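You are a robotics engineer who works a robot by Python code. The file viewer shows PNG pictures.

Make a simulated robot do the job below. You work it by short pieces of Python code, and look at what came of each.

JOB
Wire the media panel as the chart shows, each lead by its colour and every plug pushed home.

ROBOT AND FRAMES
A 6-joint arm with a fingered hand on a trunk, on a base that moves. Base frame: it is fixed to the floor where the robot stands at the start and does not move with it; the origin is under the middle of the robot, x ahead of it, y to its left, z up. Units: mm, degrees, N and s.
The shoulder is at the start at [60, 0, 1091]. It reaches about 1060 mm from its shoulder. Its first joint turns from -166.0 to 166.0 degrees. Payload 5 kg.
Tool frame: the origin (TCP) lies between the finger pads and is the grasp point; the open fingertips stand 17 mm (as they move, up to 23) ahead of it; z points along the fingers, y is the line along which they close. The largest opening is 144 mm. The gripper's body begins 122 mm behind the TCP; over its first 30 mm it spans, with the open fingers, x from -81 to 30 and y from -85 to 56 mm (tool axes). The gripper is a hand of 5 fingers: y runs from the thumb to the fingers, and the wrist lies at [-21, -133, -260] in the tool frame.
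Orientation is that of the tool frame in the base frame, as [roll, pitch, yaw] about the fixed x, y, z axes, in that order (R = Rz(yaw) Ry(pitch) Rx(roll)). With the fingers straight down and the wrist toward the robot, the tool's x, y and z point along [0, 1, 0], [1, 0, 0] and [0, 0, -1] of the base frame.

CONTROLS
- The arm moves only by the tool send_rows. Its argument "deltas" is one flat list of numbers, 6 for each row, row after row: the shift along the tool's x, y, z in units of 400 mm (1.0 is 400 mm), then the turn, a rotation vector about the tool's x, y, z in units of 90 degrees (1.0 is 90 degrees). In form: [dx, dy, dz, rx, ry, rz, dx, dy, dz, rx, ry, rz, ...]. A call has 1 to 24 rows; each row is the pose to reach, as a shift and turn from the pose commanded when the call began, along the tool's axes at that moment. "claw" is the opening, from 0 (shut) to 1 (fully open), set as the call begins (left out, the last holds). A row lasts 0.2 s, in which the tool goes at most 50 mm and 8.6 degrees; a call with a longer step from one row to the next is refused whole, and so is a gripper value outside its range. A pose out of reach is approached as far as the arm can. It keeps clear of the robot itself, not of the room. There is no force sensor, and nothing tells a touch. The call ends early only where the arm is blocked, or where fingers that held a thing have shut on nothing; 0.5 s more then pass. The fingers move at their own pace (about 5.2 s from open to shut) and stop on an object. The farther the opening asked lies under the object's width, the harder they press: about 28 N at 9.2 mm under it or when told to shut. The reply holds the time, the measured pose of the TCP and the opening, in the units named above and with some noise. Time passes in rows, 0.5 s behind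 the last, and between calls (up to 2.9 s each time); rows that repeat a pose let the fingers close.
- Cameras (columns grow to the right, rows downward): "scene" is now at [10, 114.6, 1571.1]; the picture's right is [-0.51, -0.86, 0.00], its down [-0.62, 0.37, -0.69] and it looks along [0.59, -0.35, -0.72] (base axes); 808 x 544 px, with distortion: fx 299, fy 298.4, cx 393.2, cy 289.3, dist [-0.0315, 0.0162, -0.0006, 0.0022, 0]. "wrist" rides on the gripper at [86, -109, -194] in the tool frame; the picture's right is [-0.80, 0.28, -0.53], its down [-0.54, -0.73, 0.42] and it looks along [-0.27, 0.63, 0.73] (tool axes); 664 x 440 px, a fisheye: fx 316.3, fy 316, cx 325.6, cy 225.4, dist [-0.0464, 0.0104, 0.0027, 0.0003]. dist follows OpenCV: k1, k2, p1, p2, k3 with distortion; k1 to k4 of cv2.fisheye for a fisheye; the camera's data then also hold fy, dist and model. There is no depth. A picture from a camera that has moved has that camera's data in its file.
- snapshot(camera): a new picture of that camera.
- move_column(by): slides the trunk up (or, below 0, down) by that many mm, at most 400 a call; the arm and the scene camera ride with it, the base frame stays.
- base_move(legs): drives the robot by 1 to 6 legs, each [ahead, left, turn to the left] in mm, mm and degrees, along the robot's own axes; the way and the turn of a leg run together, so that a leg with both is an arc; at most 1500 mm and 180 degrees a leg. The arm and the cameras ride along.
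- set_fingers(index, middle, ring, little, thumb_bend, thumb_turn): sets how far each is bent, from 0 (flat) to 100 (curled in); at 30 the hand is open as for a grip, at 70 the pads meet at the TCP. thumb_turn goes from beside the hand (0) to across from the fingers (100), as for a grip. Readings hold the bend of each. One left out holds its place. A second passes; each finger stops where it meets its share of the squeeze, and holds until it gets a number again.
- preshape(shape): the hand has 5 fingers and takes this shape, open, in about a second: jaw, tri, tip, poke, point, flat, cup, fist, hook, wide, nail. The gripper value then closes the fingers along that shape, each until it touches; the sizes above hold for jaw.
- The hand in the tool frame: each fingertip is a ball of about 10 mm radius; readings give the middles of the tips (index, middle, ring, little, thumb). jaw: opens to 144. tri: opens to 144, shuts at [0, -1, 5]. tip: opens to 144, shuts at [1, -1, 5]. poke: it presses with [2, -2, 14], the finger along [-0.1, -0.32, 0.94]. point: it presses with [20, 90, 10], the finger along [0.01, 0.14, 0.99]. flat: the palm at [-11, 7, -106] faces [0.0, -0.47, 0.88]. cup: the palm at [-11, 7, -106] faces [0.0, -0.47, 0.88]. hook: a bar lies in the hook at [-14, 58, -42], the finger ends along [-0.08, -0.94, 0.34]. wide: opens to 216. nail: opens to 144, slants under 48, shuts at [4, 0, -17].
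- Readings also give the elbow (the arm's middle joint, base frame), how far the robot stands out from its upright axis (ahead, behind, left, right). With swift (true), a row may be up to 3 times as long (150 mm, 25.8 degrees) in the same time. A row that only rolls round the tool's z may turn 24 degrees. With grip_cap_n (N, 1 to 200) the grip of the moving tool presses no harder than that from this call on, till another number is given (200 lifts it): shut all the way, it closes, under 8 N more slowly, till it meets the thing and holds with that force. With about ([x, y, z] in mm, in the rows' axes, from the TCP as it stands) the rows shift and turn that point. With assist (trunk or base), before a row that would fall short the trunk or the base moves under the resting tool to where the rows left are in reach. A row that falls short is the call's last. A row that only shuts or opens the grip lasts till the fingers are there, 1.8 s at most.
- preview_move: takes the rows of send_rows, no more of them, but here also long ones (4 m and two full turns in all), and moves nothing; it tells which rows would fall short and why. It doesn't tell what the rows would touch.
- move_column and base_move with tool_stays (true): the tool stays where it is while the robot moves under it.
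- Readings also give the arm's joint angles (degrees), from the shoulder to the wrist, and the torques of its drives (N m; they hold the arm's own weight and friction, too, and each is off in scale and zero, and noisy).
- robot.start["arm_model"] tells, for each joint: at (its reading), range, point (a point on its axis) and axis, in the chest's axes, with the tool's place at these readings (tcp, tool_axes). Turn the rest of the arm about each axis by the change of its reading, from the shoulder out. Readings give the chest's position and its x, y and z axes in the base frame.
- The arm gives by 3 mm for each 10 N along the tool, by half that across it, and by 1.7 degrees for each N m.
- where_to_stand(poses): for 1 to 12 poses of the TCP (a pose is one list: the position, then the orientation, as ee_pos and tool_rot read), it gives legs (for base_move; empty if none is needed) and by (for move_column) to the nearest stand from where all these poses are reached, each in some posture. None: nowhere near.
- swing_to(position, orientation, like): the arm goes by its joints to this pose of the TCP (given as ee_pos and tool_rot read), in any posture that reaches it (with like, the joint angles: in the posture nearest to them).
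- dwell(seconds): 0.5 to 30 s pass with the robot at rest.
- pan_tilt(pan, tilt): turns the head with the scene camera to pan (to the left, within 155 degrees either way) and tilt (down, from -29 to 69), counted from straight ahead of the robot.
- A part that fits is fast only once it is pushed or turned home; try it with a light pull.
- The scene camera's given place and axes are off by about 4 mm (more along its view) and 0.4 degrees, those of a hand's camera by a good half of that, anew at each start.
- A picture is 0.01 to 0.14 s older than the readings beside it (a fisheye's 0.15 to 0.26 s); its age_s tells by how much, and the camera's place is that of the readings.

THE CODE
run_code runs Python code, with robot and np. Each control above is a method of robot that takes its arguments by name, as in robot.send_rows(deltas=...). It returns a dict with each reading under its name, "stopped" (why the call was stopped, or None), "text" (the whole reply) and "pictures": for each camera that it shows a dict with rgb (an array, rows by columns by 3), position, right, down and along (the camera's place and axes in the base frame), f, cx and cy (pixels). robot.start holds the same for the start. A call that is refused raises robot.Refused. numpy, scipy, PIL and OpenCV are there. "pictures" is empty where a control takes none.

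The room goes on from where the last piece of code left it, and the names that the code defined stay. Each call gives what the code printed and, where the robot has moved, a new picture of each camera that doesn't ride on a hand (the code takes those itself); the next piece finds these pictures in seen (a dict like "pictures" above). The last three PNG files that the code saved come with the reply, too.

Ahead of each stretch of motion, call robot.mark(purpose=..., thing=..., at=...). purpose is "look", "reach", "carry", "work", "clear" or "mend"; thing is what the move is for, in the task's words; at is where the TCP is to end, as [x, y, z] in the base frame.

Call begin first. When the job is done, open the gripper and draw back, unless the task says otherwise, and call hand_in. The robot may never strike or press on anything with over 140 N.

Request:
begin()

```text
The code runs in /workdir/runs/start0.
time: 0.0
ee_pos: [376.6, -257.3, 1096.7]
tool_rot: [-180.0, 0.0, 89.9]
grip_width: 144.1
shape: jaw
bend: [30.0, 30.0, 30.0, 30.0, 30.0, 97.0]
fingertips: [[8.5, 80.8, 4.9], [-16.2, 81.9, 6.0], [-39.3, 83.1, 0.1], [-61.1, 80.0, -26.2], [0.3, -82.8, 3.0]]
joint angles: [56.6, -17.9, 0.0, 124.8, 18.8, 66.5, -91.1]
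joint torques: [-0.08, -9.91, -1.45, -17.37, 2.25, 0.17, 0.04]
elbow: [20.1, 60.7, 1440.8]
trunk travel left (down, up): [-500.0, 90.0]
robot x, y, heading: [-3.2, -0.2, -0.1]
stands out: [484.0, 319.0, 319.0, 345.0]
chest position: [-0.5, 0.5, 1090.8]
chest axes: [[1.0, 0.0, -0.0001], [0.0, 1.0, 0.0001], [0.0001, -0.0001, 1.0]]
head pan, tilt: [-30.5, 46.4]
at 0 s; pictures: scene
```

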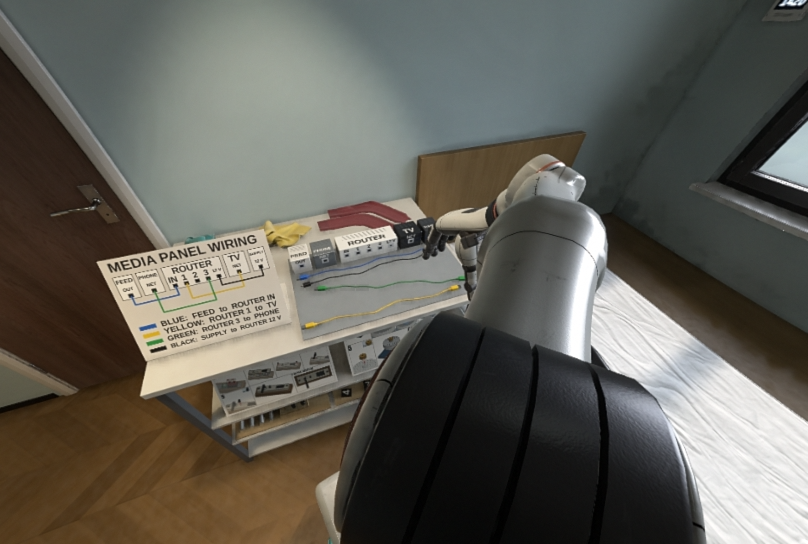

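```python
from PIL import Image
import cv2, json
print(robot.start.keys())
print(robot.start['arm_model'])
s=robot.snapshot(camera='scene'); w=robot.snapshot(camera='wrist')
print(s['text']); print(w['text'])
p=s['pictures']['scene']; print({k:v for k,v in p.items() if k!='rgb'})
pw=w['pictures']['wrist']; print({k:v for k,v in pw.items() if k!='rgb'})
def crop(p,box,sc,name):
    im=Image.fromarray(p['rgb'] if isinstance(p,dict) else p).crop(box)
    im.resize((int(im.width*sc),int(im.height*sc)),Image.LANCZOS).save(name)
crop(p,(270,190,490,350),6,'a.png')
crop(p,(90,220,300,370),6,'b.png')
crop(pw,(0,0,664,440),2,'c.png')
```

```text
dict_keys(['stopped', 'text', 'time', 'ee_pos', 'tool_rot', 'grip_width', 'shape', 'bend', 'fingertips', 'joint angles', 'joint torques', 'elbow', 'trunk travel left (down, up)', 'robot x, y, heading', 'stands out', 'chest position', 'chest axes', 'head pan, tilt', 'pictures', 'arm_model'])
{'at': [56.63, -17.86, 0.0, 124.8, 18.83, 66.47, -91.11], 'range': [[-164.0, 164.0], [-84.0, 118.0], [0.0, 0.0], [2.0, 147.0], [-164.0, 164.0], [-164.0, 164.0], [-172.0, 172.0]], 'point': [[59.9, 0.1, -171.4], [59.9, 0.1, 0.2], [42.0, 27.3, 101.3], [20.7, 59.6, 348.9], [96.1, -54.8, 348.1], [242.9, -277.7, 266.8], [285.0, -277.7, 210.9]], 'axis': [[0.0001, -0.0001, -1.0], [0.8351, 0.5501, 0.0], [0.0, 0.0, 0.0], [0.8351, 0.5501, 0.0], [0.5262, -0.7989, -0.2914], [0.9924, -0.0168, 0.1217], [0.6019, -0.0001, -0.7986]], 'slides': [False, False, False, False, False, False, False], 'tcp': [376.2, -256.4, 6.6], 'tool_axes': [[0.0, 1.0, -0.0001], [1.0, 0.0, 0.0001], [0.0001, -0.0001, -1.0]]}
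taken
taken
{'position': array([  10. ,  114.6, 1571.1]), 'right': array([-0.5068, -0.8621,  0.    ]), 'down': array([-0.6241,  0.367 , -0.6898]), 'along': array([ 0.5946, -0.3496, -0.724 ]), 'f': 299.0, 'cx': 393.2, 'cy': 289.3, 'fy': 298.4, 'dist': array([-0.0315,  0.0162, -0.0006,  0.0022,  0.    ]), 'model': 'radial', 'age_s': 0.046}
{'position': array([ 267.9, -170.1, 1290.4]), 'right': array([ 0.2849, -0.7965,  0.5334]), 'down': array([-0.7251, -0.543 , -0.4235]), 'along': array([ 0.627 , -0.2661, -0.7322]), 'f': 316.3, 'cx': 325.6, 'cy': 225.4, 'fy': 316.0, 'dist': array([-0.0464,  0.0104,  0.0027,  0.0003]), 'model': 'fisheye', 'age_s': 0.17}
at 0 s; pictures: a.png, b.png, c.png
```

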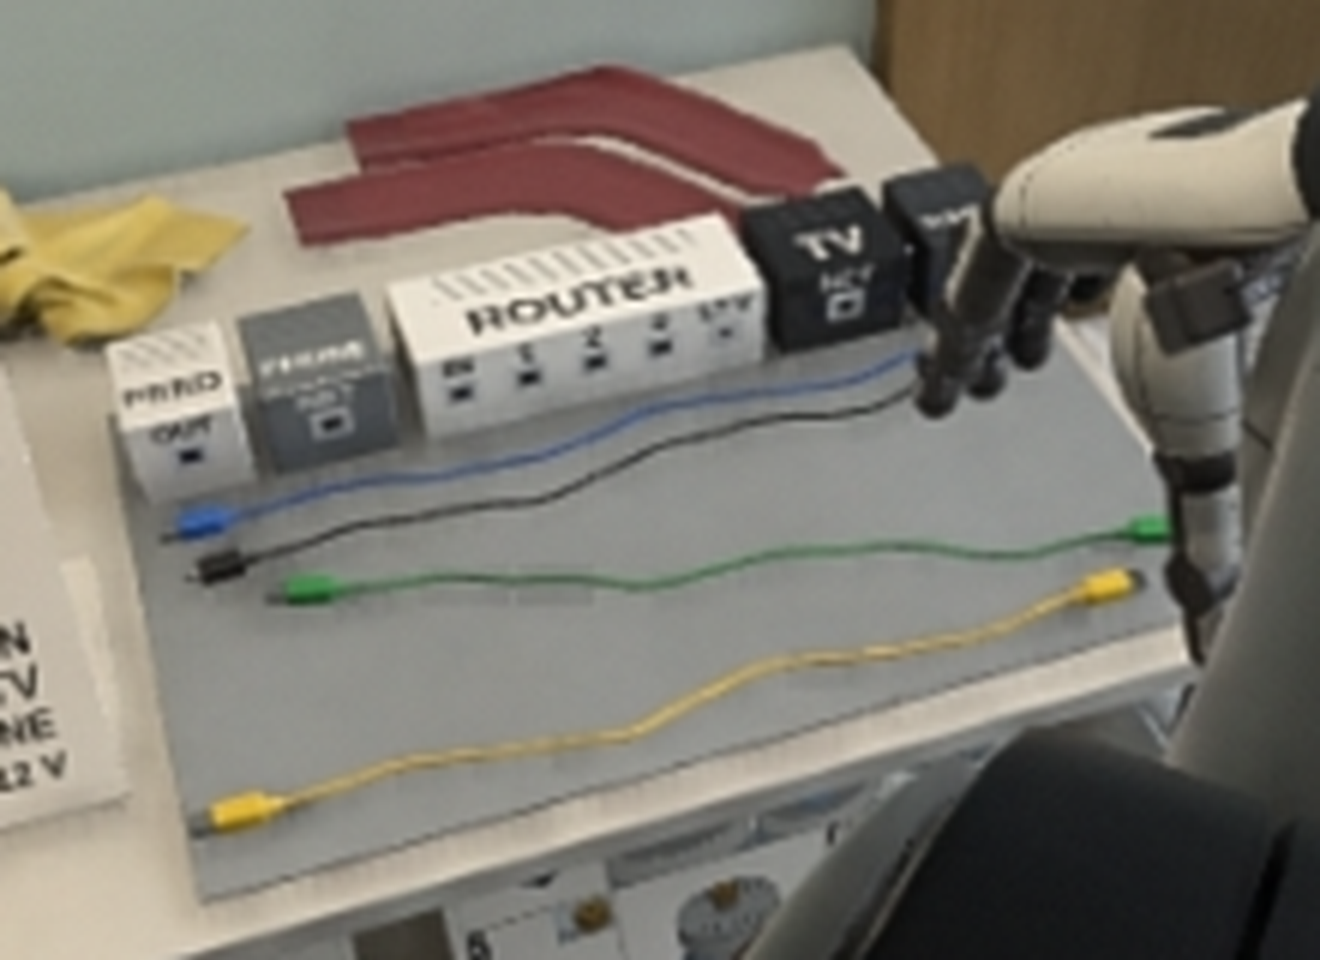

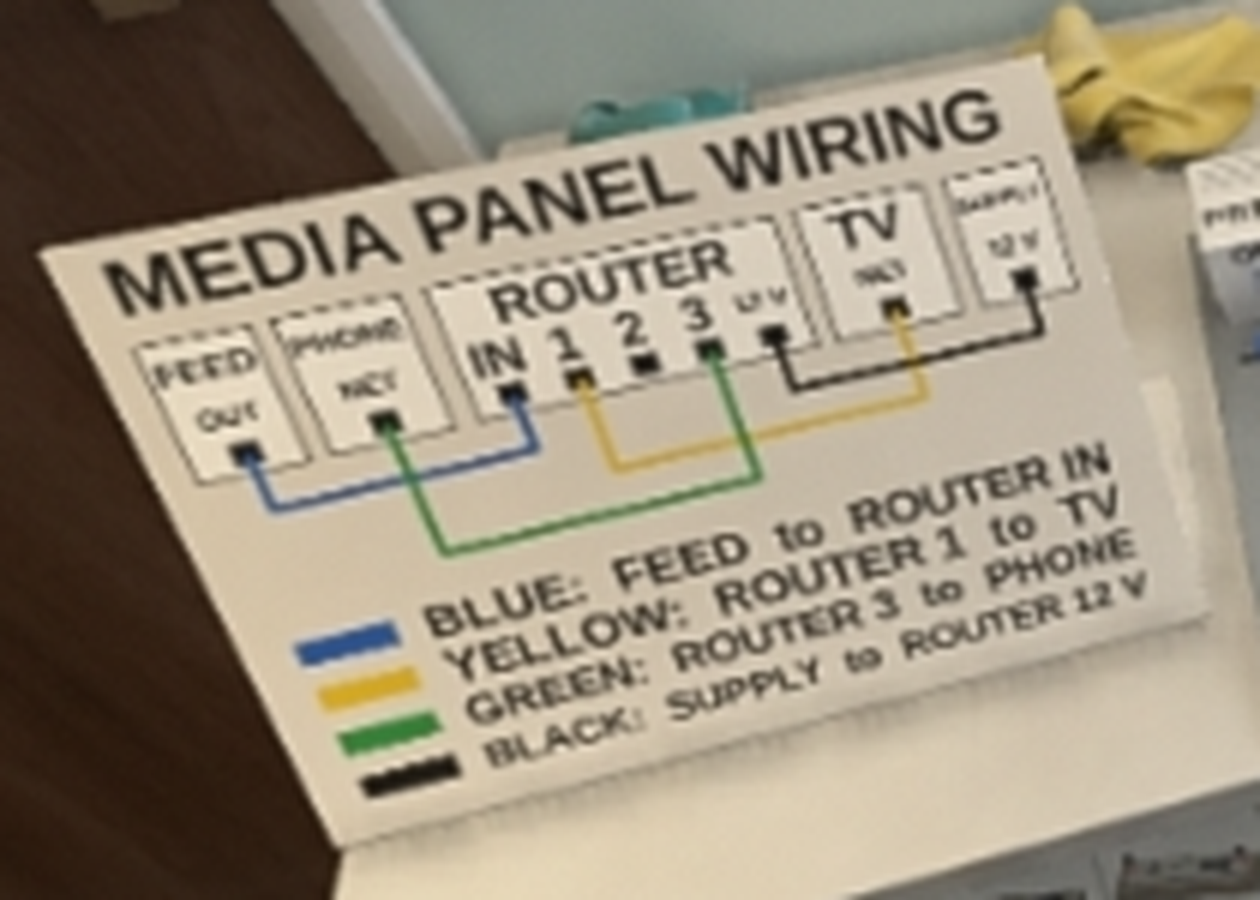

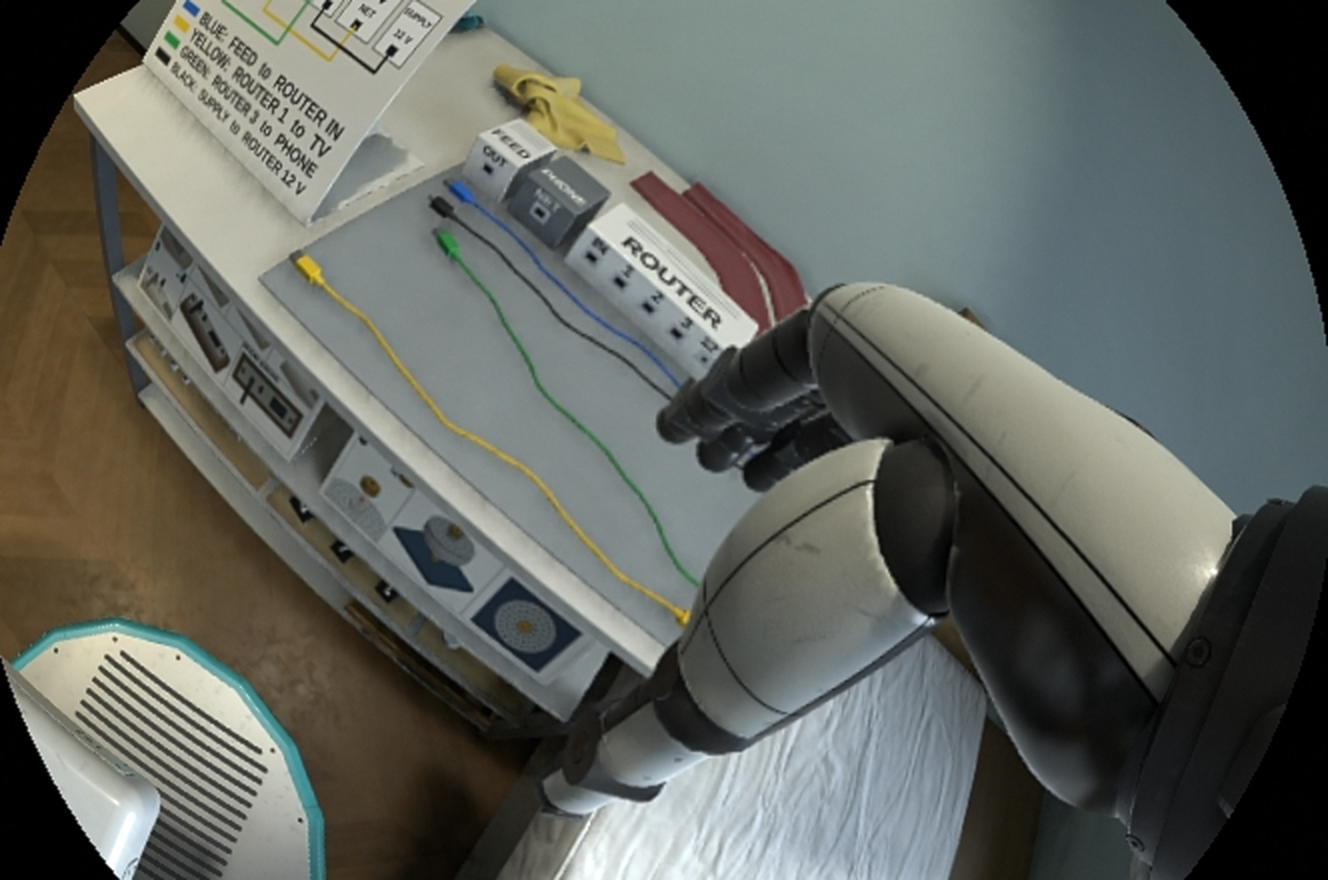

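```python
from scipy.spatial.transform import Rotation as Rot
from PIL import ImageDraw
np.set_printoptions(precision=2,suppress=True,linewidth=160)
def snap(cam,n=6):
    ps=[robot.snapshot(camera=cam)['pictures'][cam] for _ in range(n)]
    p=dict(ps[-1]); p['rgb']=np.clip(np.mean([q['rgb'].astype(float) for q in ps],0)+.5,0,255).astype(np.uint8)
    for k in ('position','right','down','along'): p[k]=np.mean([q[k] for q in ps],0)
    return p
def Km(p): return np.array([[p['f'],0,p['cx']],[0,p['fy'],p['cy']],[0,0,1.]])
def Rc(p):
    M=np.array([p['right'],p['down'],p['along']]).T
    u,_,vt=np.linalg.svd(M); return u@vt
def ray(p,uv):
    a=np.array(uv,float).reshape(1,1,2)
    if p['model']=='fisheye': n=cv2.fisheye.undistortPoints(a,Km(p),np.array(p['dist'],float))
    else: n=cv2.undistortPoints(a,Km(p),np.array(p['dist'],float))
    d=Rc(p)@np.array([*n.ravel(),1]); return np.array(p['position'],float),d/np.linalg.norm(d)
def proj(p,X):
    X=np.atleast_2d(np.array(X,float)); c=(X-p['position'])@Rc(p)
    if p['model']=='fisheye': uv,_=cv2.fisheye.projectPoints(c.reshape(-1,1,3),np.zeros(3),np.zeros(3),Km(p),np.array(p['dist'],float))
    else: uv,_=cv2.projectPoints(c.reshape(-1,1,3),np.zeros(3),np.zeros(3),Km(p),np.array(p['dist'],float))
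    return uv.reshape(-1,2)
def onz(p,uv,z):
    o,d=ray(p,uv); return o+d*(z-o[2])/d[2]
def tri(obs):
    A=np.zeros((3,3));b=np.zeros(3)
    for p,uv in obs:
        o,d=ray(p,uv);M=np.eye(3)-np.outer(d,d);A+=M;b+=M@o
    X=np.linalg.solve(A,b)
    return X,[proj(p,X)[0]-uv for p,uv in obs]
def zoom(p,box,sc,name,pts=None,grid=10,gamma=1.0,lines=None):
    box=[int(round(b)) for b in box]
    a=p['rgb'] if isinstance(p,dict) else p
    if gamma!=1: a=(255*(a/255.)**gamma).astype(np.uint8)
    im=Image.fromarray(a).crop(box); im=im.resize((int(im.width*sc),int(im.height*sc)),Image.BICUBIC)
    d=ImageDraw.Draw(im)
    f=lambda u,v:((u-box[0]+.5)*sc,(v-box[1]+.5)*sc)
    if grid:
        for u in range(-(-box[0]//grid)*grid,box[2],grid):
            x=f(u,0)[0]; d.line([(x,0),(x,8)],fill=(255,0,0)); d.text((x+2,8),str(u),fill=(255,0,0))
            for v in range(-(-box[1]//grid)*grid,box[3],grid):
                y=f(u,v)[1]; d.ellipse([x-1,y-1,x+1,y+1],fill=(255,0,0))
        for v in range(-(-box[1]//grid)*grid,box[3],grid):
            y=f(0,v)[1]; d.line([(0,y),(8,y)],fill=(255,0,0)); d.text((10,y-5),str(v),fill=(255,0,0))
    if pts is not None:
        for u,v in pts:
            x,y=f(u,v); d.line([(x-5,y),(x+5,y)],fill=(255,0,255)); d.line([(x,y-5),(x,y+5)],fill=(255,0,255))
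    if lines is not None:
        for L in lines: d.line([f(*q) for q in L],fill=(255,0,255))
    if name: im.save(name)
    return im
S0=snap('scene',12); W0=snap('wrist',12)
zoom(S0,(280,215,380,290),13,'a.png')
zoom(S0,(360,205,475,305),11,'b.png')
zoom(W0,(200,50,390,200),7,'c.png')
```

```text
at 0 s; pictures: a.png, b.png, c.png
```

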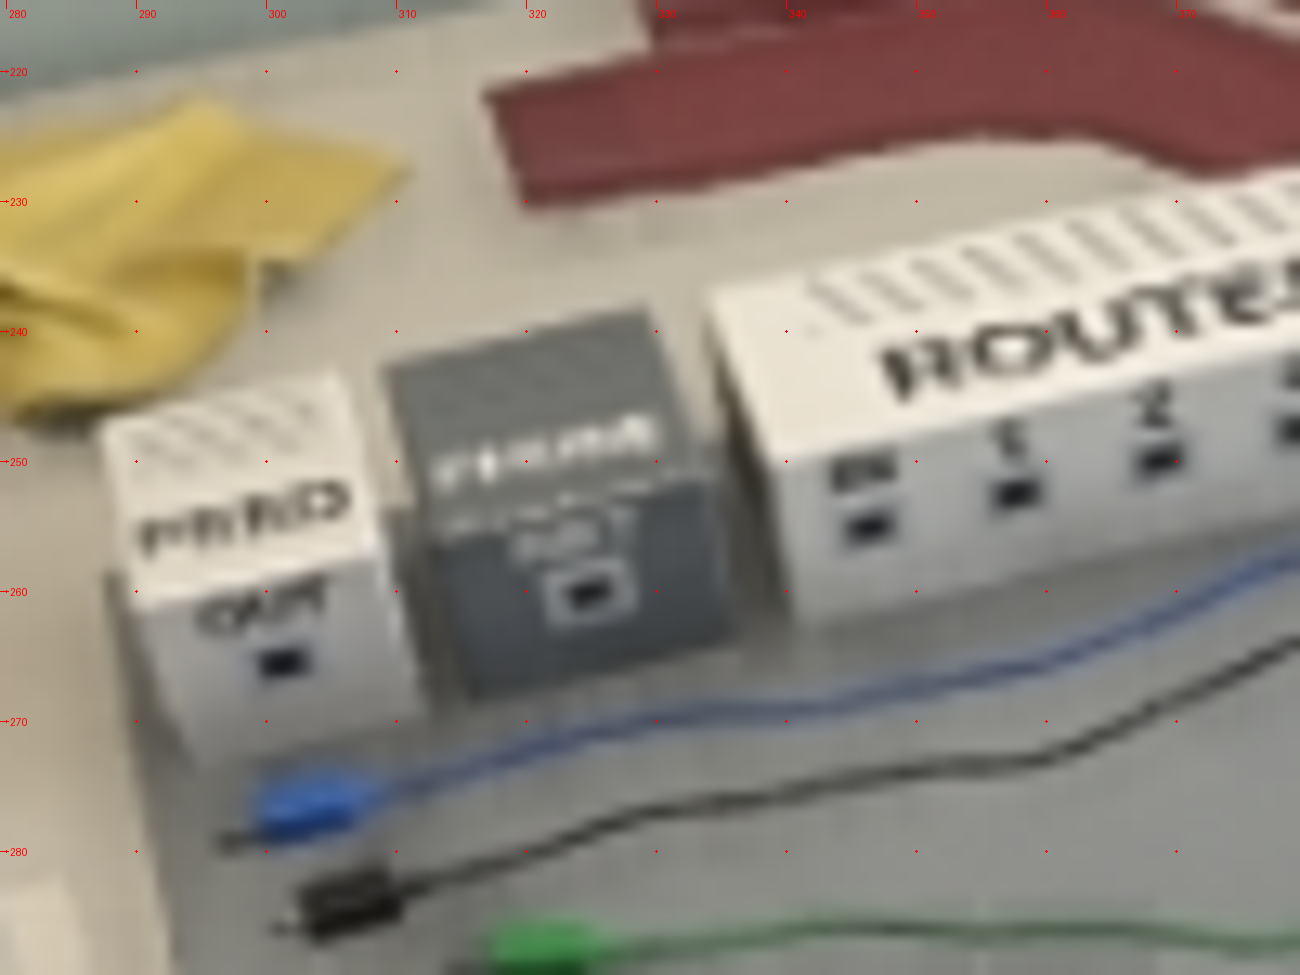

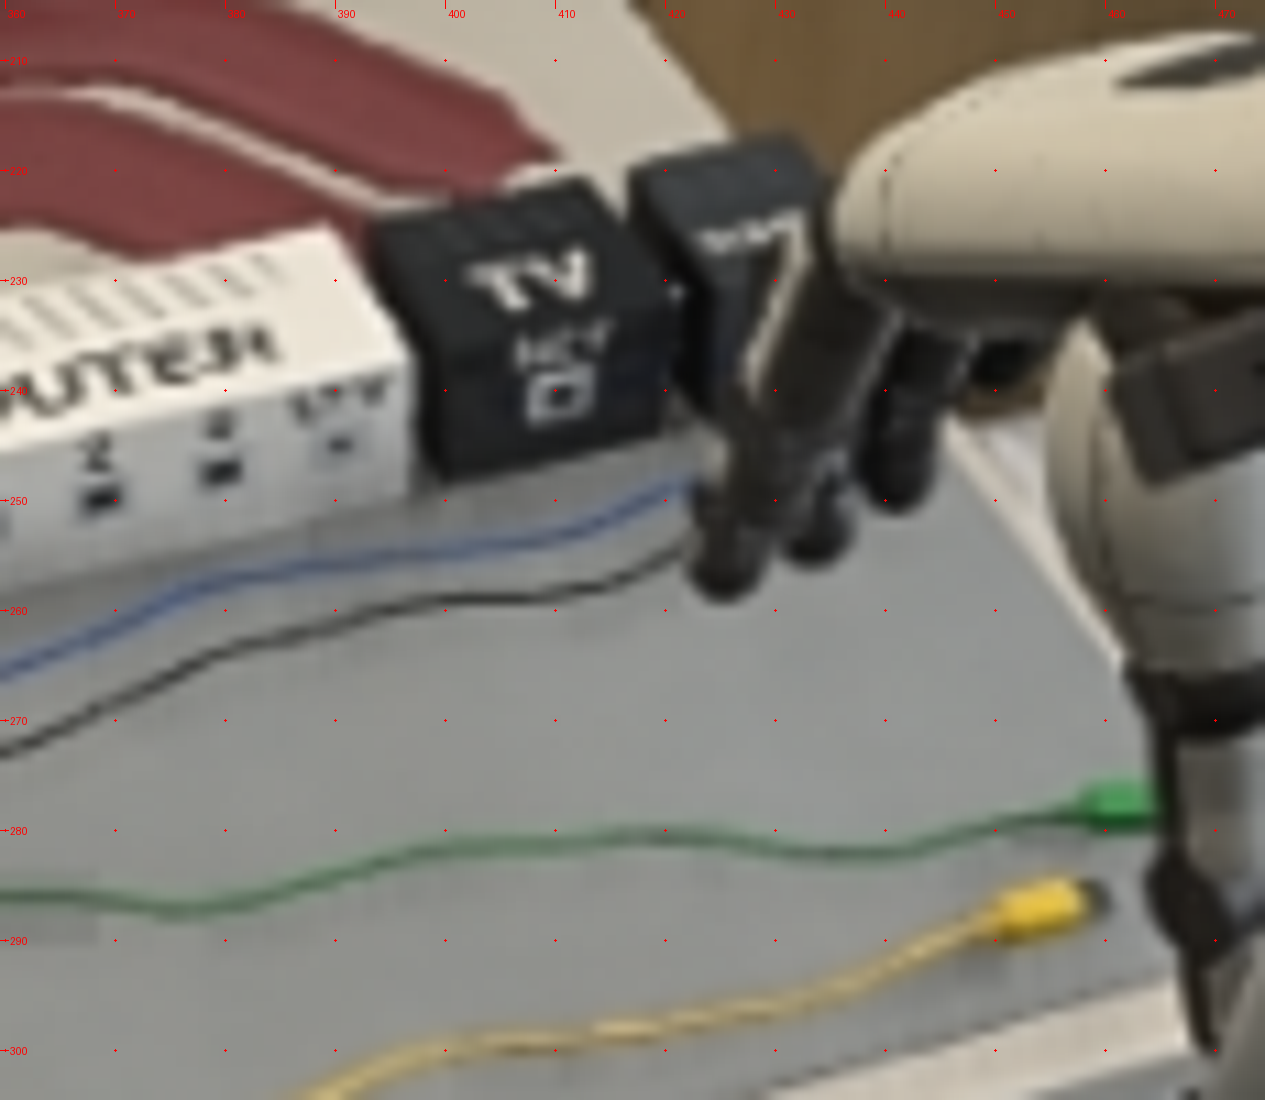

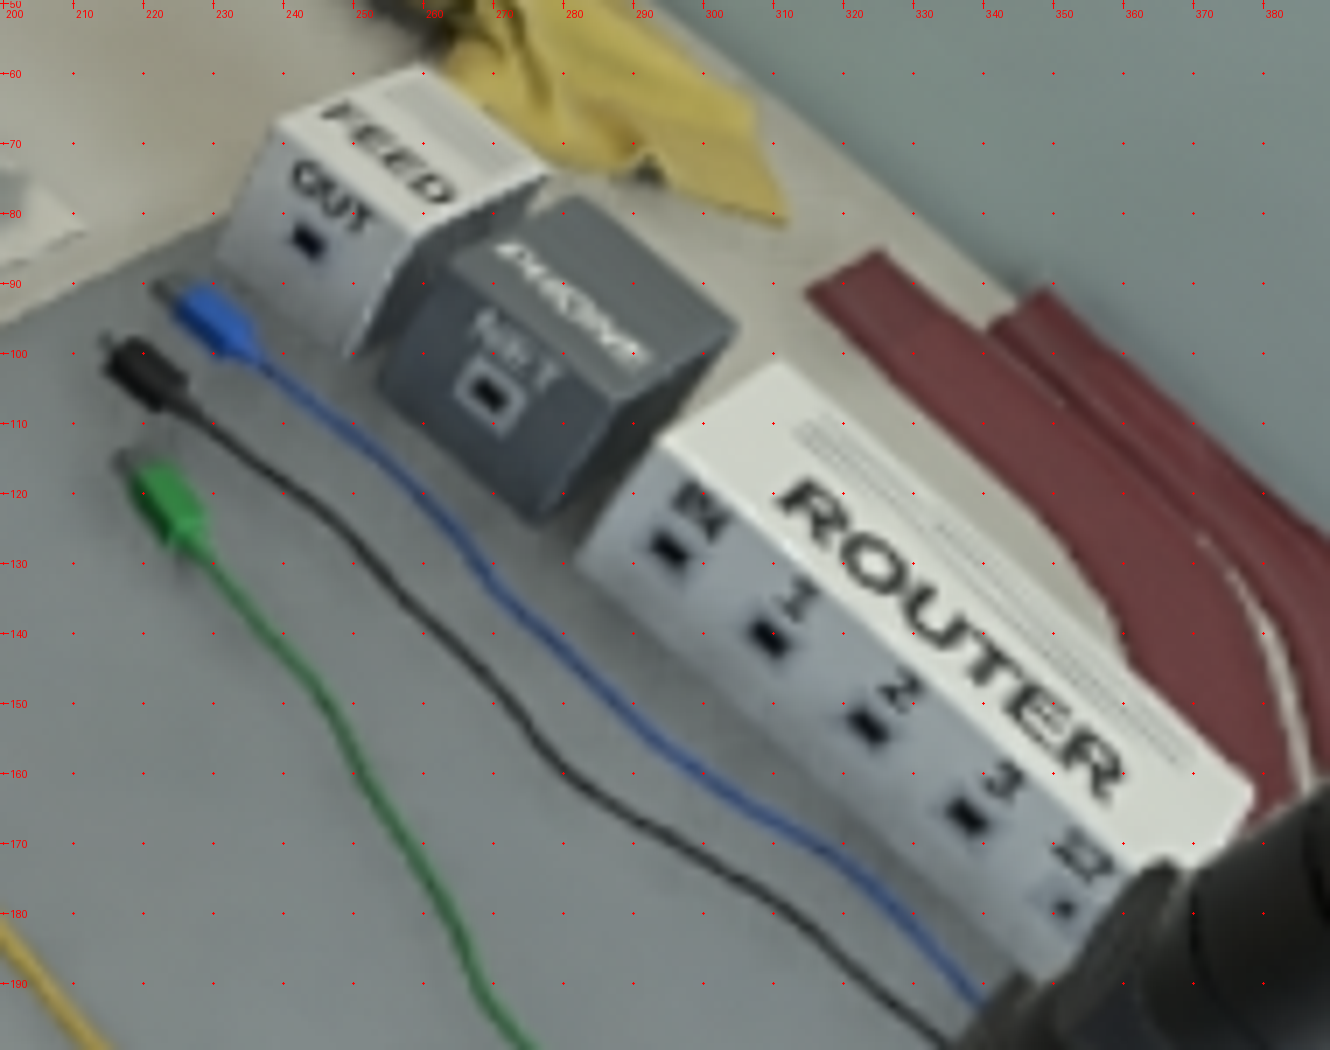

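```python
pairs={'feed':((301.2,265.5),(243.5,84.1)),'phone':((324.8,260.1),(269.3,106.1)),'in':((346.4,255.0),(295.2,128.3)),'1':((357.6,252.4),(309.3,140.7)),'2':((368.6,249.9),(323.5,153.3)),'3':((379.5,247.4),(337.7,166.2)),'12':((390.5,245),(351.7,179.3)),
'rtfl':((339.3,250.2),(293.5,112.3)),'rtbl':((333.7,236.8),(310.8,101)),'rtbr':((389.4,225),(379,162.5)),'rbfl':((341.2,263),(281.6,129.5)),
'blue':((303.3,276.3),(229.8,94.8)),'black':((306.3,284),(220,103)),'green':((321.3,287.8),(223,121))}
for k,(a,b) in pairs.items(): print(k,*tri([(S0,a),(W0,b)]))
zoom(S0,(285,270,365,350),13,'a.png')
zoom(W0,(110,80,240,170),9,'c.png')
```

```text
feed [893.09  -8.92 829.16] [array([0.21, 1.02]), array([ 1.13, -1.09])]
phone [879.03 -96.54 827.55] [array([0.18, 0.99]), array([ 1.15, -1.09])]
in [ 865.87 -179.86  826.85] [array([0.15, 0.94]), array([ 1.13, -1.03])]
1 [ 859.8  -224.59  825.54] [array([0.13, 0.89]), array([ 1.1 , -0.98])]
2 [ 854.21 -269.65  823.76] [array([0.1 , 0.81]), array([ 1.01, -0.87])]
3 [ 848.85 -315.5   821.63] [array([0.08, 0.76]), array([ 0.97, -0.81])]
12 [ 839.56 -360.73  822.21] [array([0.06, 0.71]), array([ 0.92, -0.74])]
rtfl [ 863.57 -154.07  863.44] [array([0.09, 0.81]), array([ 1.02, -0.84])]
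rtbl [ 960.98 -170.52  855.49] [array([0.03, 1.05]), array([ 1.32, -0.92])]
rtbr [ 926.19 -404.96  851.73] [array([-0.11,  0.67]), array([ 0.96, -0.44])]
rbfl [ 866.98 -154.56  797.6 ] [array([0.14, 0.68]), array([ 0.78, -0.78])]
blue [855.13  -0.   808.77] [array([0.31, 1.12]), array([ 1.2 , -1.32])]
black [817.39   2.64 803.02] [array([0.35, 1.09]), array([ 1.13, -1.37])]
green [768.04 -36.77 807.43] [array([0.35, 0.96]), array([ 1.  , -1.31])]
at 0 s; pictures: a.png, c.png
```

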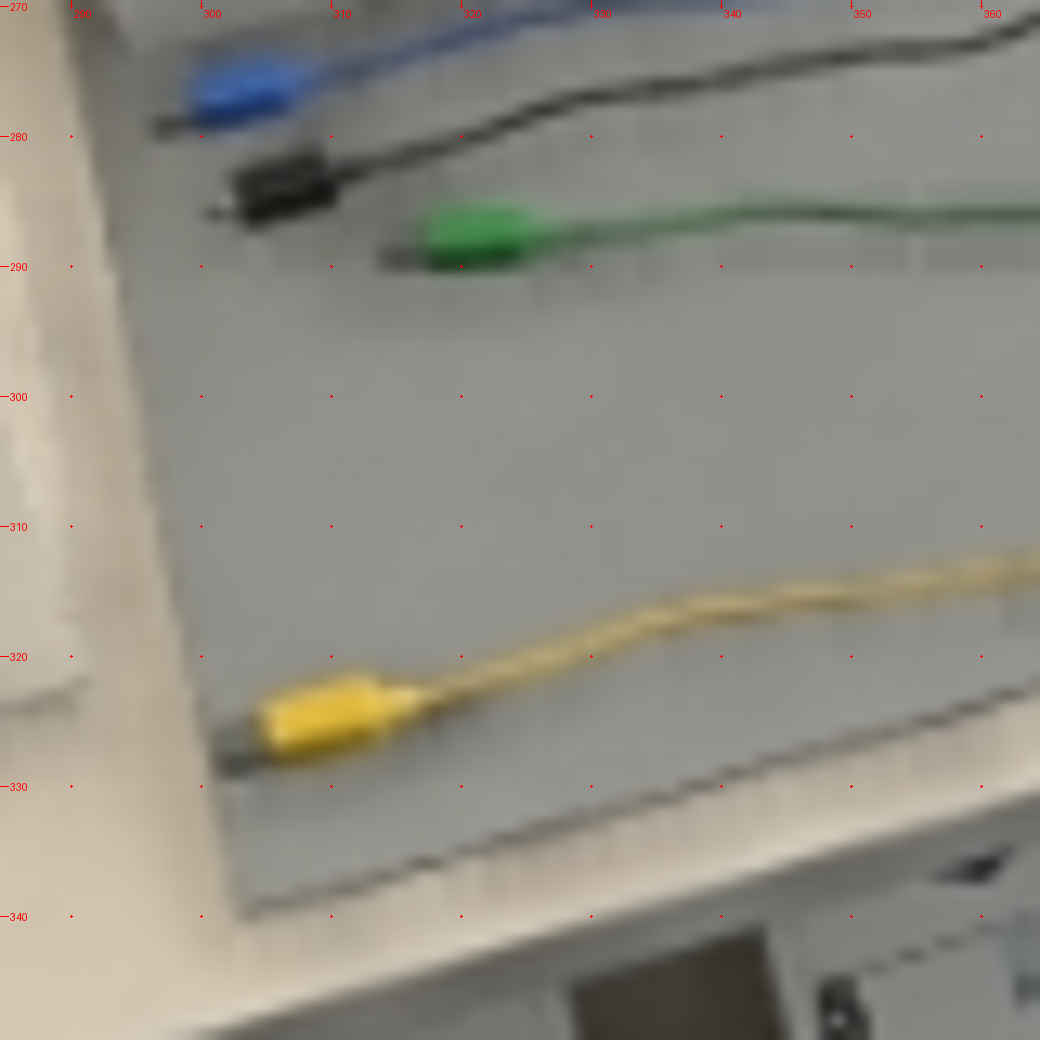

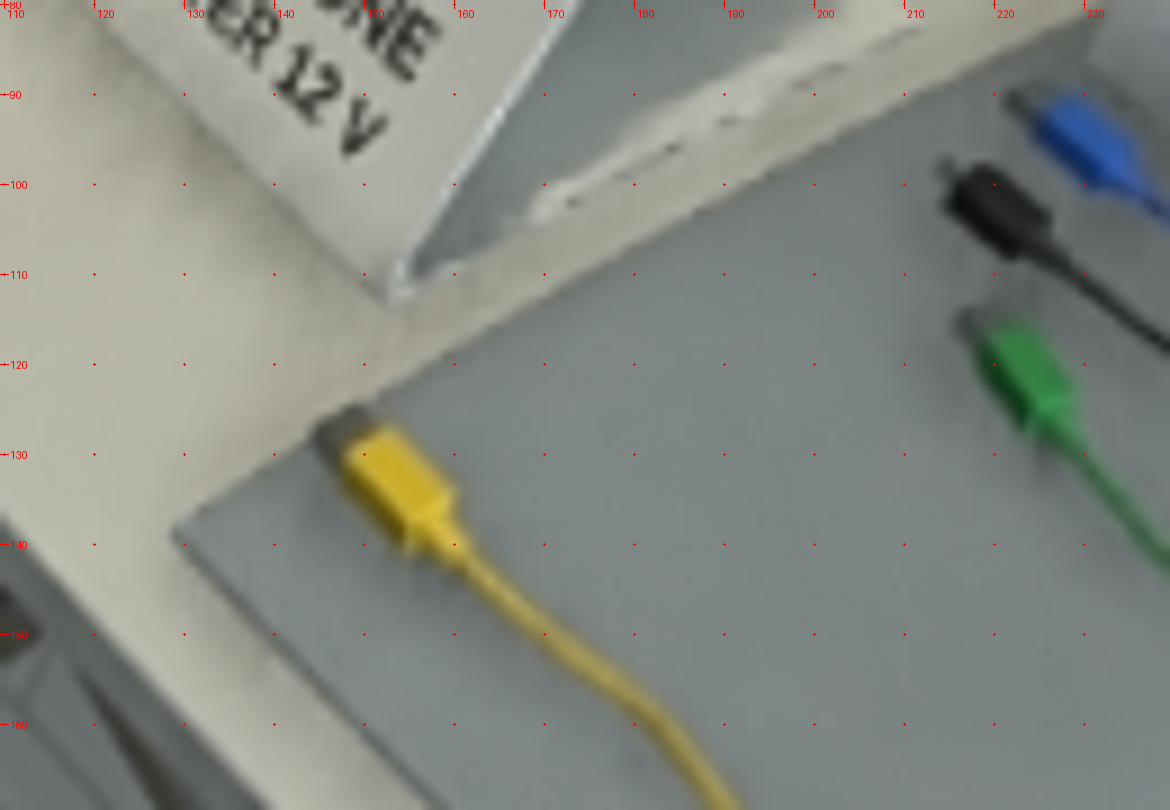

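```python
print(tri([(S0,(302.8,340)),(W0,(128.8,138.7))]))
print(tri([(S0,(309.5,324.7)),(W0,(153.8,133.3))]))
def rect(p,z,xr,yr,res,name,grid=100,gamma=1):
    xs=np.arange(xr[1],xr[0],-res); ys=np.arange(yr[1],yr[0],-res)
    X,Y=np.meshgrid(xs,ys,indexing='ij'); P=np.stack([X,Y,np.full_like(X,z,dtype=float)],-1).reshape(-1,3)
    uv=proj(p,P).reshape(len(xs),len(ys),2).astype(np.float32)
    a=cv2.remap(p['rgb'],uv[...,0],uv[...,1],cv2.INTER_CUBIC)
    a[(((P-p['position'])@Rc(p))[:,2]<=0).reshape(a.shape[:2])]=0
    if gamma!=1: a=(255*(a/255.)**gamma).astype(np.uint8)
    im=Image.fromarray(a); d=ImageDraw.Draw(im)
    for x in range(int(-(-xr[0]//grid)*grid),int(xr[1]),grid):
        r=(xr[1]-x)/res; d.text((2,r-5),str(x),fill=(255,0,0))
        for y in range(int(-(-yr[0]//grid)*grid),int(yr[1]),grid):
            c=(yr[1]-y)/res; d.ellipse([c-1.5,r-1.5,c+1.5,r+1.5],fill=(255,0,0)); d.text((c-10,2),str(y),fill=(255,0,0))
    if name: im.save(name)
    return im
rect(S0,800,(400,1200),(-800,600),1.1,'a.png')
rect(W0,0,(-300,1200),(-1200,700),1.6,'b.png',gamma=.6)
rect(W0,800,(400,1200),(-800,600),1.1,'c.png')
```

```text
(array([597.46,  91.34, 794.87]), [array([0.65, 1.02]), array([ 0.82, -1.75])])
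(array([633.68,  54.36, 806.98]), [array([0.54, 0.96]), array([ 0.85, -1.6 ])])
at 0 s; pictures: a.png, b.png, c.png
```

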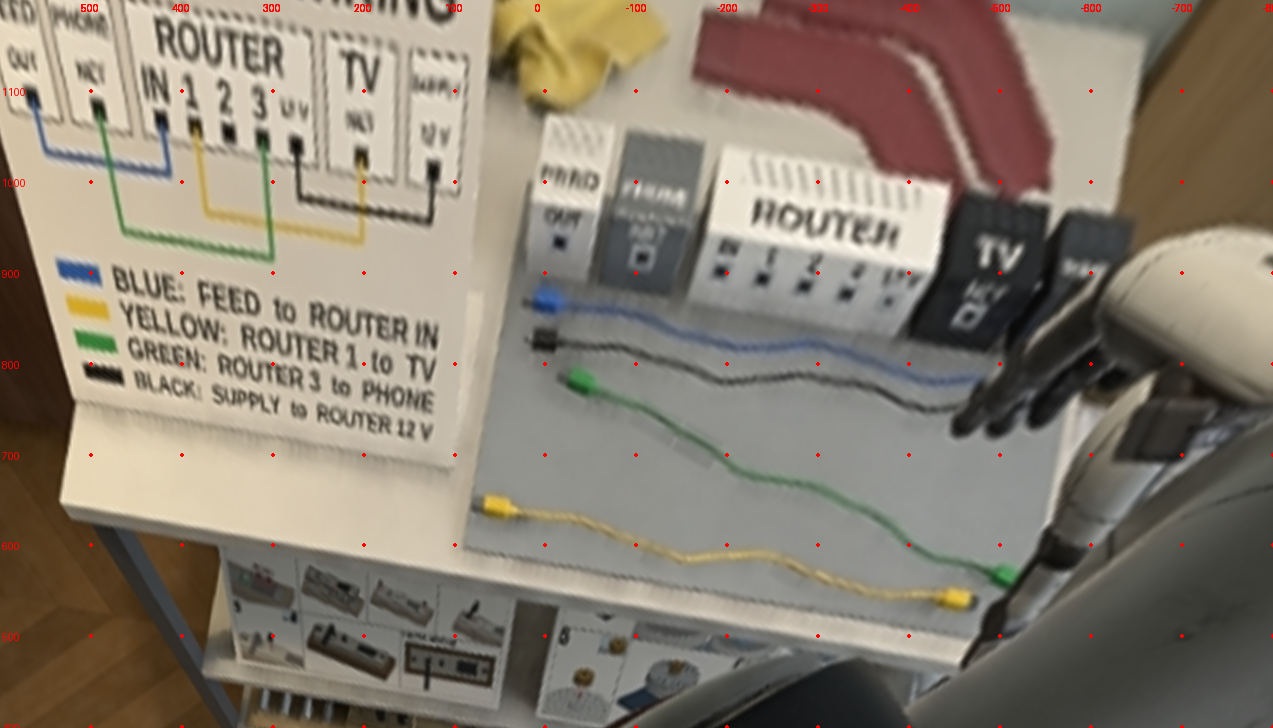

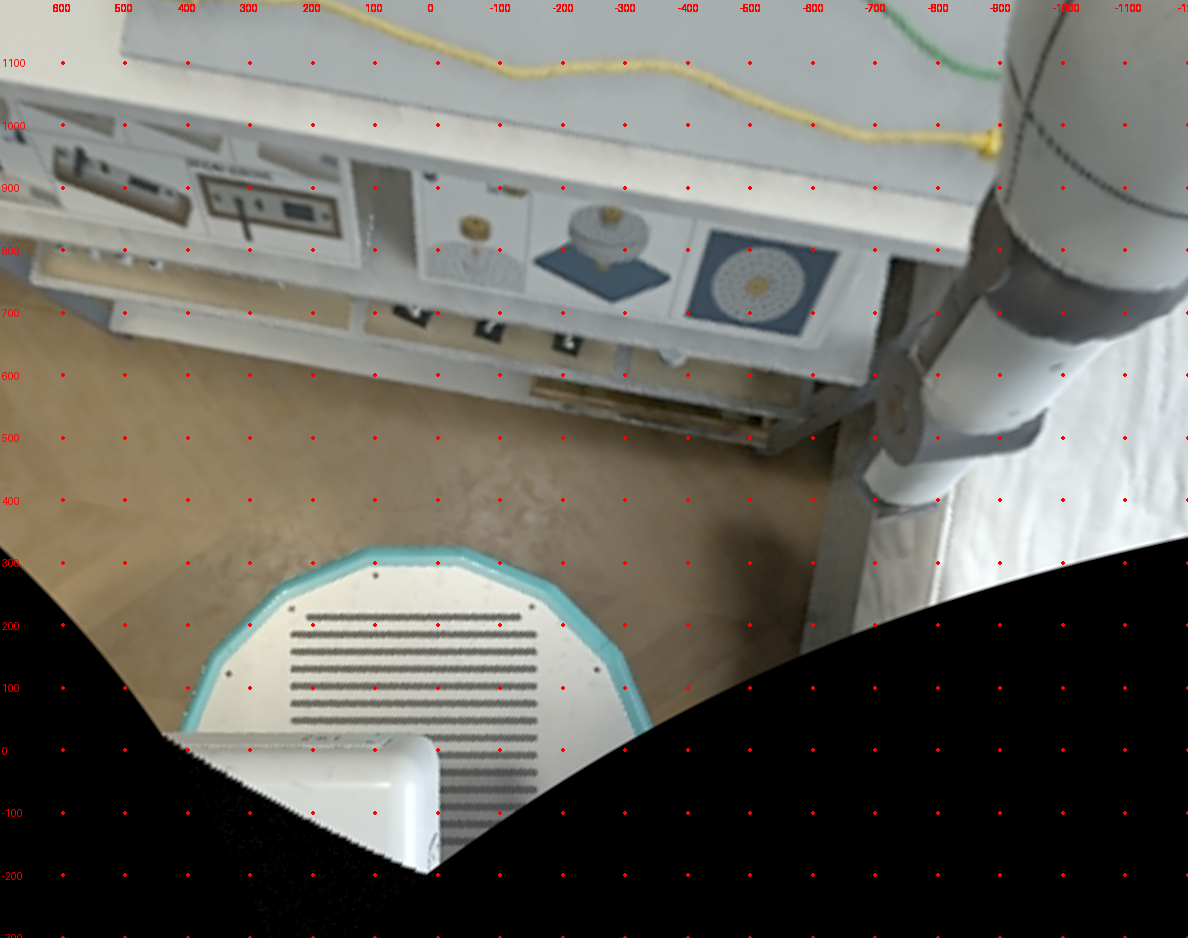

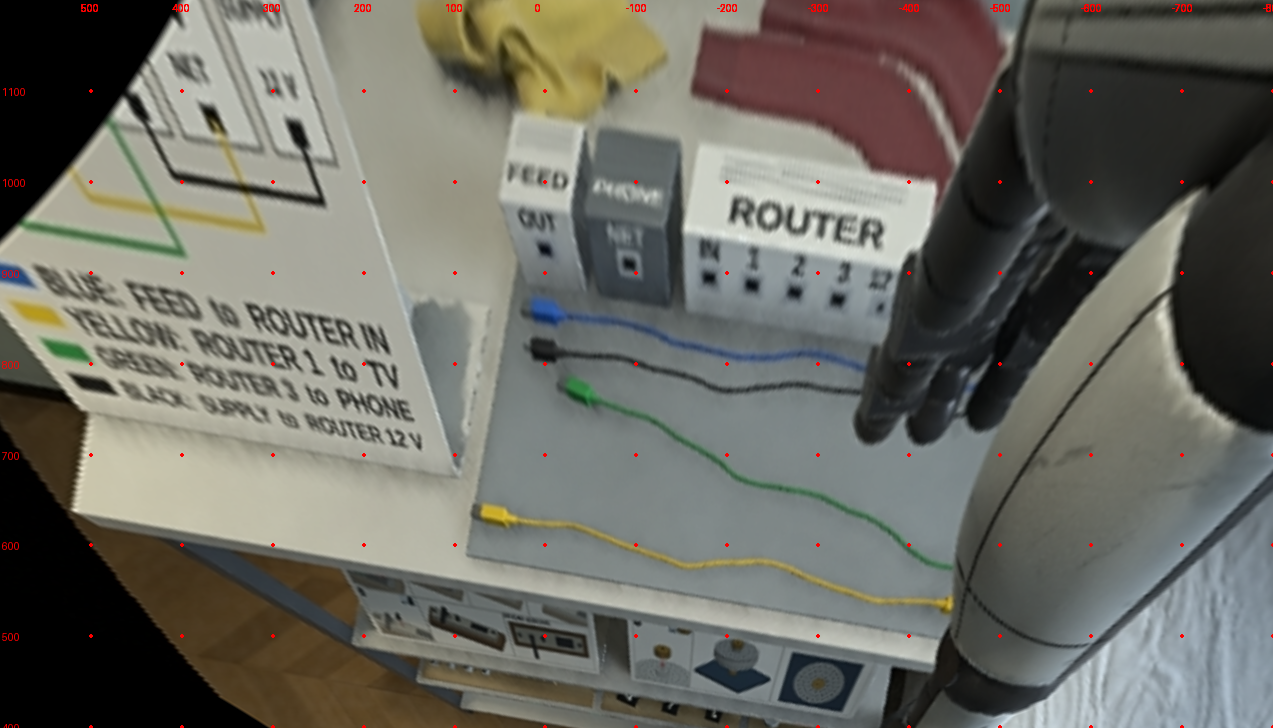

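```python
AM=robot.start['arm_model']
def fk(q,all=False):
    R=np.eye(3);t=np.zeros(3);pts=[]
    for i in range(7):
        a=np.array(AM['axis'][i]);p=np.array(AM['point'][i]); pts.append(R@p+t)
        if i==2: continue
        Ri=Rot.from_rotvec(a/np.linalg.norm(a)*np.radians(q[i]-AM['at'][i])).as_matrix()
        t=R@(p-Ri@p)+t; R=R@Ri
    P=R@np.array(AM['tcp'])+t; RR=R@np.array(AM['tool_axes']).T
    return (P,RR,pts) if all else (P,RR)
from scipy.optimize import least_squares
idx=[0,1,3,4,5,6]
lo=np.array([AM['range'][i][0] for i in idx]);hi=np.array([AM['range'][i][1] for i in idx])
def ik(P,R,chest,head,q0):
    Rz=Rot.from_euler('z',head,degrees=True).as_matrix()
    Pc=Rz.T@(np.array(P)-chest);Rcc=Rz.T@R
    def f(x):
        q=np.zeros(7);q[idx]=x;p,r=fk(q)
        return np.r_[p-Pc,200*Rot.from_matrix(r@Rcc.T).as_rotvec()]
    s=least_squares(f,np.clip(np.array(q0)[idx],lo+.01,hi-.01),bounds=(lo,hi),max_nfev=40)
    q=np.zeros(7);q[idx]=s.x;return q,np.linalg.norm(s.fun)
def Rtool(yaw,lean=0,roll=0):
    # tool x along heading yaw, z down; lean>0: hand leans to tool -x side ; roll about heading axis
    return (Rot.from_euler('z',yaw,degrees=True)*Rot.from_euler('x',180+roll,degrees=True)*Rot.from_euler('y',lean,degrees=True)).as_matrix()
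print(Rtool(0,20))
ang=np.radians(-8.5); nin=np.array([np.cos(ang),np.sin(ang),0]); ur=np.array([np.sin(ang),-np.cos(ang),0]); O=np.array([895,-8,795.])
def UV(u,v,h=0): return O+u*ur-v*nin+np.array([0,0,h])
def toUV(P): d=np.array(P)-O; return np.array([d@ur,-d@nin,d[2]])
cb=tri([(S0,(286.7,323.5)),(W0,(153.5,113))]);print(cb,toUV(cb[0]))
cb=onz(W0,(153.5,113),793);print(cb,toUV(cb))
o,d=ray(S0,(263.5,229)); t=((cb-o)@ur)/(d@ur); print('chart top',o+t*d,toUV(o+t*d))
def ikpath(poses,chest,head,q0):
    q=np.array(q0);P0,R0=fk(q);Rz=Rot.from_euler('z',head,degrees=True).as_matrix();P0=Rz@P0+chest;R0=Rz@R0
    out=[]
    for P,R in poses:
        rv=Rot.from_matrix(R@R0.T).as_rotvec();em=0
        for s in np.linspace(0,1,9)[1:]:
            q,e=ik(P0+s*(P-P0),Rot.from_rotvec(s*rv).as_matrix()@R0,chest,head,q);em=max(em,e)
        out.append((q.copy(),e,em));P0,R0=P,R
    return out
for chest in ([180,-140,1091],[180,-140,1171]):
  print(chest)
  L=[('blueL A',UV(0,40,15),Rtool(81.5,10)),('phone A',UV(88,20,40),Rtool(-8.5,10)),('supply A',UV(530,20,40),Rtool(-8.5,10)),('blueR A',UV(520,40,15),Rtool(-98.5,10)),('greenR A',UV(540,250,15),Rtool(-110,10)),('3 A',UV(308,20,40),Rtool(-8.5,10)),('yelL A',UV(-10,265,15),Rtool(81.5,10)),('blueR B',UV(520,40,15),Rtool(81.5,-30)),('supply B',UV(530,20,40),Rtool(171.5,-30)),('feed B',UV(0,20,40),Rtool(171.5,-30)),('blueL B',UV(0,40,15),Rtool(261.5,-30))]
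  for l,r in zip(L,ikpath([x[1:] for x in L],np.array(chest),-8.5,AM['at'])): print(l[0],r[0].round(0),round(r[1],1),round(r[2],1))
```

```text
[[ 0.94  0.    0.34]
 [ 0.   -1.   -0.  ]
 [ 0.34  0.   -0.94]]
(array([713.51, 116.24, 762.43]), [array([0.53, 1.06]), array([ 0.92, -1.54])]) [-96.05 197.86 -32.57]
[682.8  98.1 793. ] [-73.57 225.55  -2.  ]
chart top [ 852.18   72.79 1050.27] [-73.57  54.29 255.27]
[180, -140, 1091]
blueL A [-20.  31.   0. 114.  63.  -6. -38.] 0.0 0.0
phone A [-27.  43.   0.  87. 162. -79. -15.] 0.0 0.0
supply A [ 17.  37.   0.  97. 135. -46. -47.] 0.0 0.0
blueR A [ 12.  49.   0.  84. 164. -77.  26.] 98.5 98.5
greenR A [ 23.  33.   0. 113. 164. -68.  29.] 76.3 95.8
3 A [ -6.  35.   0. 102. 145. -60. -28.] 0.0 61.8
yelL A [-38.  11.   0. 147.  56. -23.  -6.] 2.6 2.6
blueR B [ 21.  33.   0. 113.  43. -17. -68.] 0.0 3.0
supply B [  41.   51.    0.   75. -106.  -83.   38.] 0.0 0.0
feed B [-12.  32.   0. 109. -84. -35.  24.] 0.0 0.0
blueL B [ -10.   68.    0.   47. -106. -125.   39.] 0.0 0.0
[180, -140, 1171]
blueL A [ -17.   42.    0.  110.  164.   11. -150.] 17.5 17.5
phone A [-27.  52.   0.  85. 158. -73. -12.] 0.0 37.0
supply A [ 17.  46.   0.  96. 125. -42. -38.] 0.0 0.0
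blueR A [ 13.  58.   0.  80. 164. -73.  26.] 89.8 89.8
greenR A [ 24.  44.   0. 108. 164. -63.  29.] 63.0 86.6
3 A [ -6.  44.   0. 100. 138. -55. -21.] 0.0 48.7
yelL A [-38.  28.   0. 145.  39. -37.  20.] 0.0 0.0
blueR B [ 21.  44.   0. 111.  32. -25. -52.] 0.0 0.0
supply B [  41.   59.    0.   73. -106.  -79.   32.] 0.0 0.0
feed B [-12.  42.   0. 108. -70. -36.   8.] 0.0 0.0
blueL B [ -10.   77.    0.   42. -109. -120.   34.] 0.0 0.0
at 0 s; pictures: none, as the robot has not moved
```

```python
def iks(P,R,chest,head):
    sols=[]
    for q5 in (-120,0,120):
        for q6 in (-70,70):
            for q7 in (-110,60):
                q,e=ik(P,R,np.array(chest),head,[0,30,0,100,q5,q6,q7])
                if e<.5 and not any(np.abs(q-s).max()<3 for s in sols): sols.append(q)
    return sorted(sols,key=lambda q:-q[5])
for chest in ([170,-140,1091],[170,-140,950]):
  print(chest)
  for l in L: print(l[0],[list(s[idx].round(0).astype(int).tolist()) for s in iks(l[1],l[2],chest,-8.5)])
```

```text
[170, -140, 1091]
blueL A [[-20, 32, 112, -112, 6, 131], [-20, 32, 112, 71, -6, -46]]
phone A [[-27, 45, 84, -63, 80, 119], [-27, 45, 84, 163, -80, -15]]
supply A [[16, 39, 95, -69, 47, 108], [16, 39, 95, 136, -47, -48]]
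blueR A [[16, 79, 25, -74, 141, 111], [16, 79, 25, -144, -141, 41]]
greenR A [[26, 44, 91, -47, 97, 147]]
3 A [[-7, 36, 100, -67, 61, 119], [-6, 36, 100, 146, -61, -29]]
yelL A [[-37, 12, 146, -138, 23, 164], [-37, 12, 146, 53, -23, -4]]
blueR B [[20, 34, 112, -143, 17, 101], [20, 34, 112, 46, -17, -71]]
supply B [[40, 52, 73, 25, 84, 171], [40, 52, 73, -106, -84, 40]]
feed B [[-12, 33, 107, 76, 36, -172], [-12, 33, 107, -85, -36, 26]]
blueL B [[-10, 71, 41, -16, 129, 130], [-10, 71, 41, -103, -129, 43]]
[170, -140, 950]
blueL A [[-20, 17, 109, -21, 19, 33]]
phone A [[-27, 34, 80, -66, 95, 104]]
supply A [[16, 27, 92, -60, 59, 87], [16, 27, 92, 151, -59, -61]]
blueR A []
greenR A [[26, 31, 88, -56, 116, 133], [26, 31, 88, -158, -116, 31]]
3 A [[-6, 24, 96, -64, 74, 100], [-6, 24, 96, 157, -74, -38]]
yelL A [[-37, -12, 143, -55, 23, 78], [-37, -12, 143, 136, -23, -91]]
blueR B [[20, 19, 110, -63, 13, 21], [20, 19, 110, 124, -13, -152]]
supply B [[40, 42, 70, -104, -95, 55]]
feed B [[-12, 20, 105, 50, 41, -145], [-12, 20, 105, -108, -41, 57]]
blueL B [[-10, 62, 38, -28, 149, 122], [-10, 62, 38, -86, -149, 64]]
at 0 s; pictures: none, as the robot has not moved
```

```python
robot.mark(purpose='reach',thing='leads on the media panel',at=[548,-385,990])
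r=robot.base_move(legs=[[172,-128,0]]); print(r['text'])
W1=snap('wrist',8); S1=snap('scene',8); r1=r
r=robot.move_column(by=-110); 
r=robot.preshape(shape='tip'); print(r['text'])
W2=snap('wrist',8); S2=snap('scene',8); r2=r
zoom(W1,(0,0,664,440),2,'a.png',grid=50)
zoom(W2,(0,0,664,440),2,'b.png',grid=50)
```

```text
time: 1.9
ee_pos: [546.4, -384.7, 1096.7]
tool_rot: [-180.0, 0.0, 90.0]
grip_width: 144.0
shape: jaw
bend: [30.0, 30.0, 30.0, 30.0, 30.0, 97.0]
fingertips: [[8.5, 80.8, 4.9], [-16.2, 81.9, 6.0], [-39.3, 83.1, 0.1], [-61.1, 80.0, -26.2], [0.3, -82.8, 3.0]]
joint angles: [56.6, -17.9, 0.0, 124.8, 18.8, 66.5, -91.1]
joint torques: [0.16, -9.57, -1.6, -16.4, 2.2, 0.18, 0.07]
elbow: [189.9, -66.2, 1440.8]
trunk travel left (down, up): [-500.0, 90.0]
robot x, y, heading: [169.7, -128.9, -0.1]
stands out: [484.0, 319.0, 319.0, 345.0]
chest position: [170.0, -128.6, 1090.8]
chest axes: [[1.0, 0.0014, -0.0001], [-0.0014, 1.0, 0.0001], [0.0001, -0.0001, 1.0]]
head pan, tilt: [-30.5, 46.4]
time: 4.7
ee_pos: [545.8, -385.0, 987.5]
tool_rot: [-180.0, 0.0, 89.9]
grip_width: 136.1
shape: tip
bend: [31.0, 92.0, 94.0, 93.0, 31.0, 97.0]
fingertips: [[0.7, 81.2, 3.1], [-11.7, -5.1, -64.8], [-35.7, -9.4, -75.3], [-52.5, -13.2, -80.7], [0.3, -82.8, 3.0]]
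joint angles: [56.7, -18.0, 0.0, 124.9, 18.8, 66.5, -91.1]
joint torques: [0.43, -9.14, -1.5, -16.84, 2.05, 0.16, 0.05]
elbow: [190.0, -67.4, 1329.2]
trunk travel left (down, up): [-390.0, 200.0]
robot x, y, heading: [169.8, -129.0, -0.1]
stands out: [470.0, 319.0, 319.0, 345.0]
chest position: [169.5, -128.0, 980.8]
chest axes: [[1.0, 0.0013, 0.0], [-0.0013, 1.0, 0.0001], [0.0, -0.0001, 1.0]]
head pan, tilt: [-30.5, 46.4]
at 7 s; pictures: scene, a.png, b.png
```

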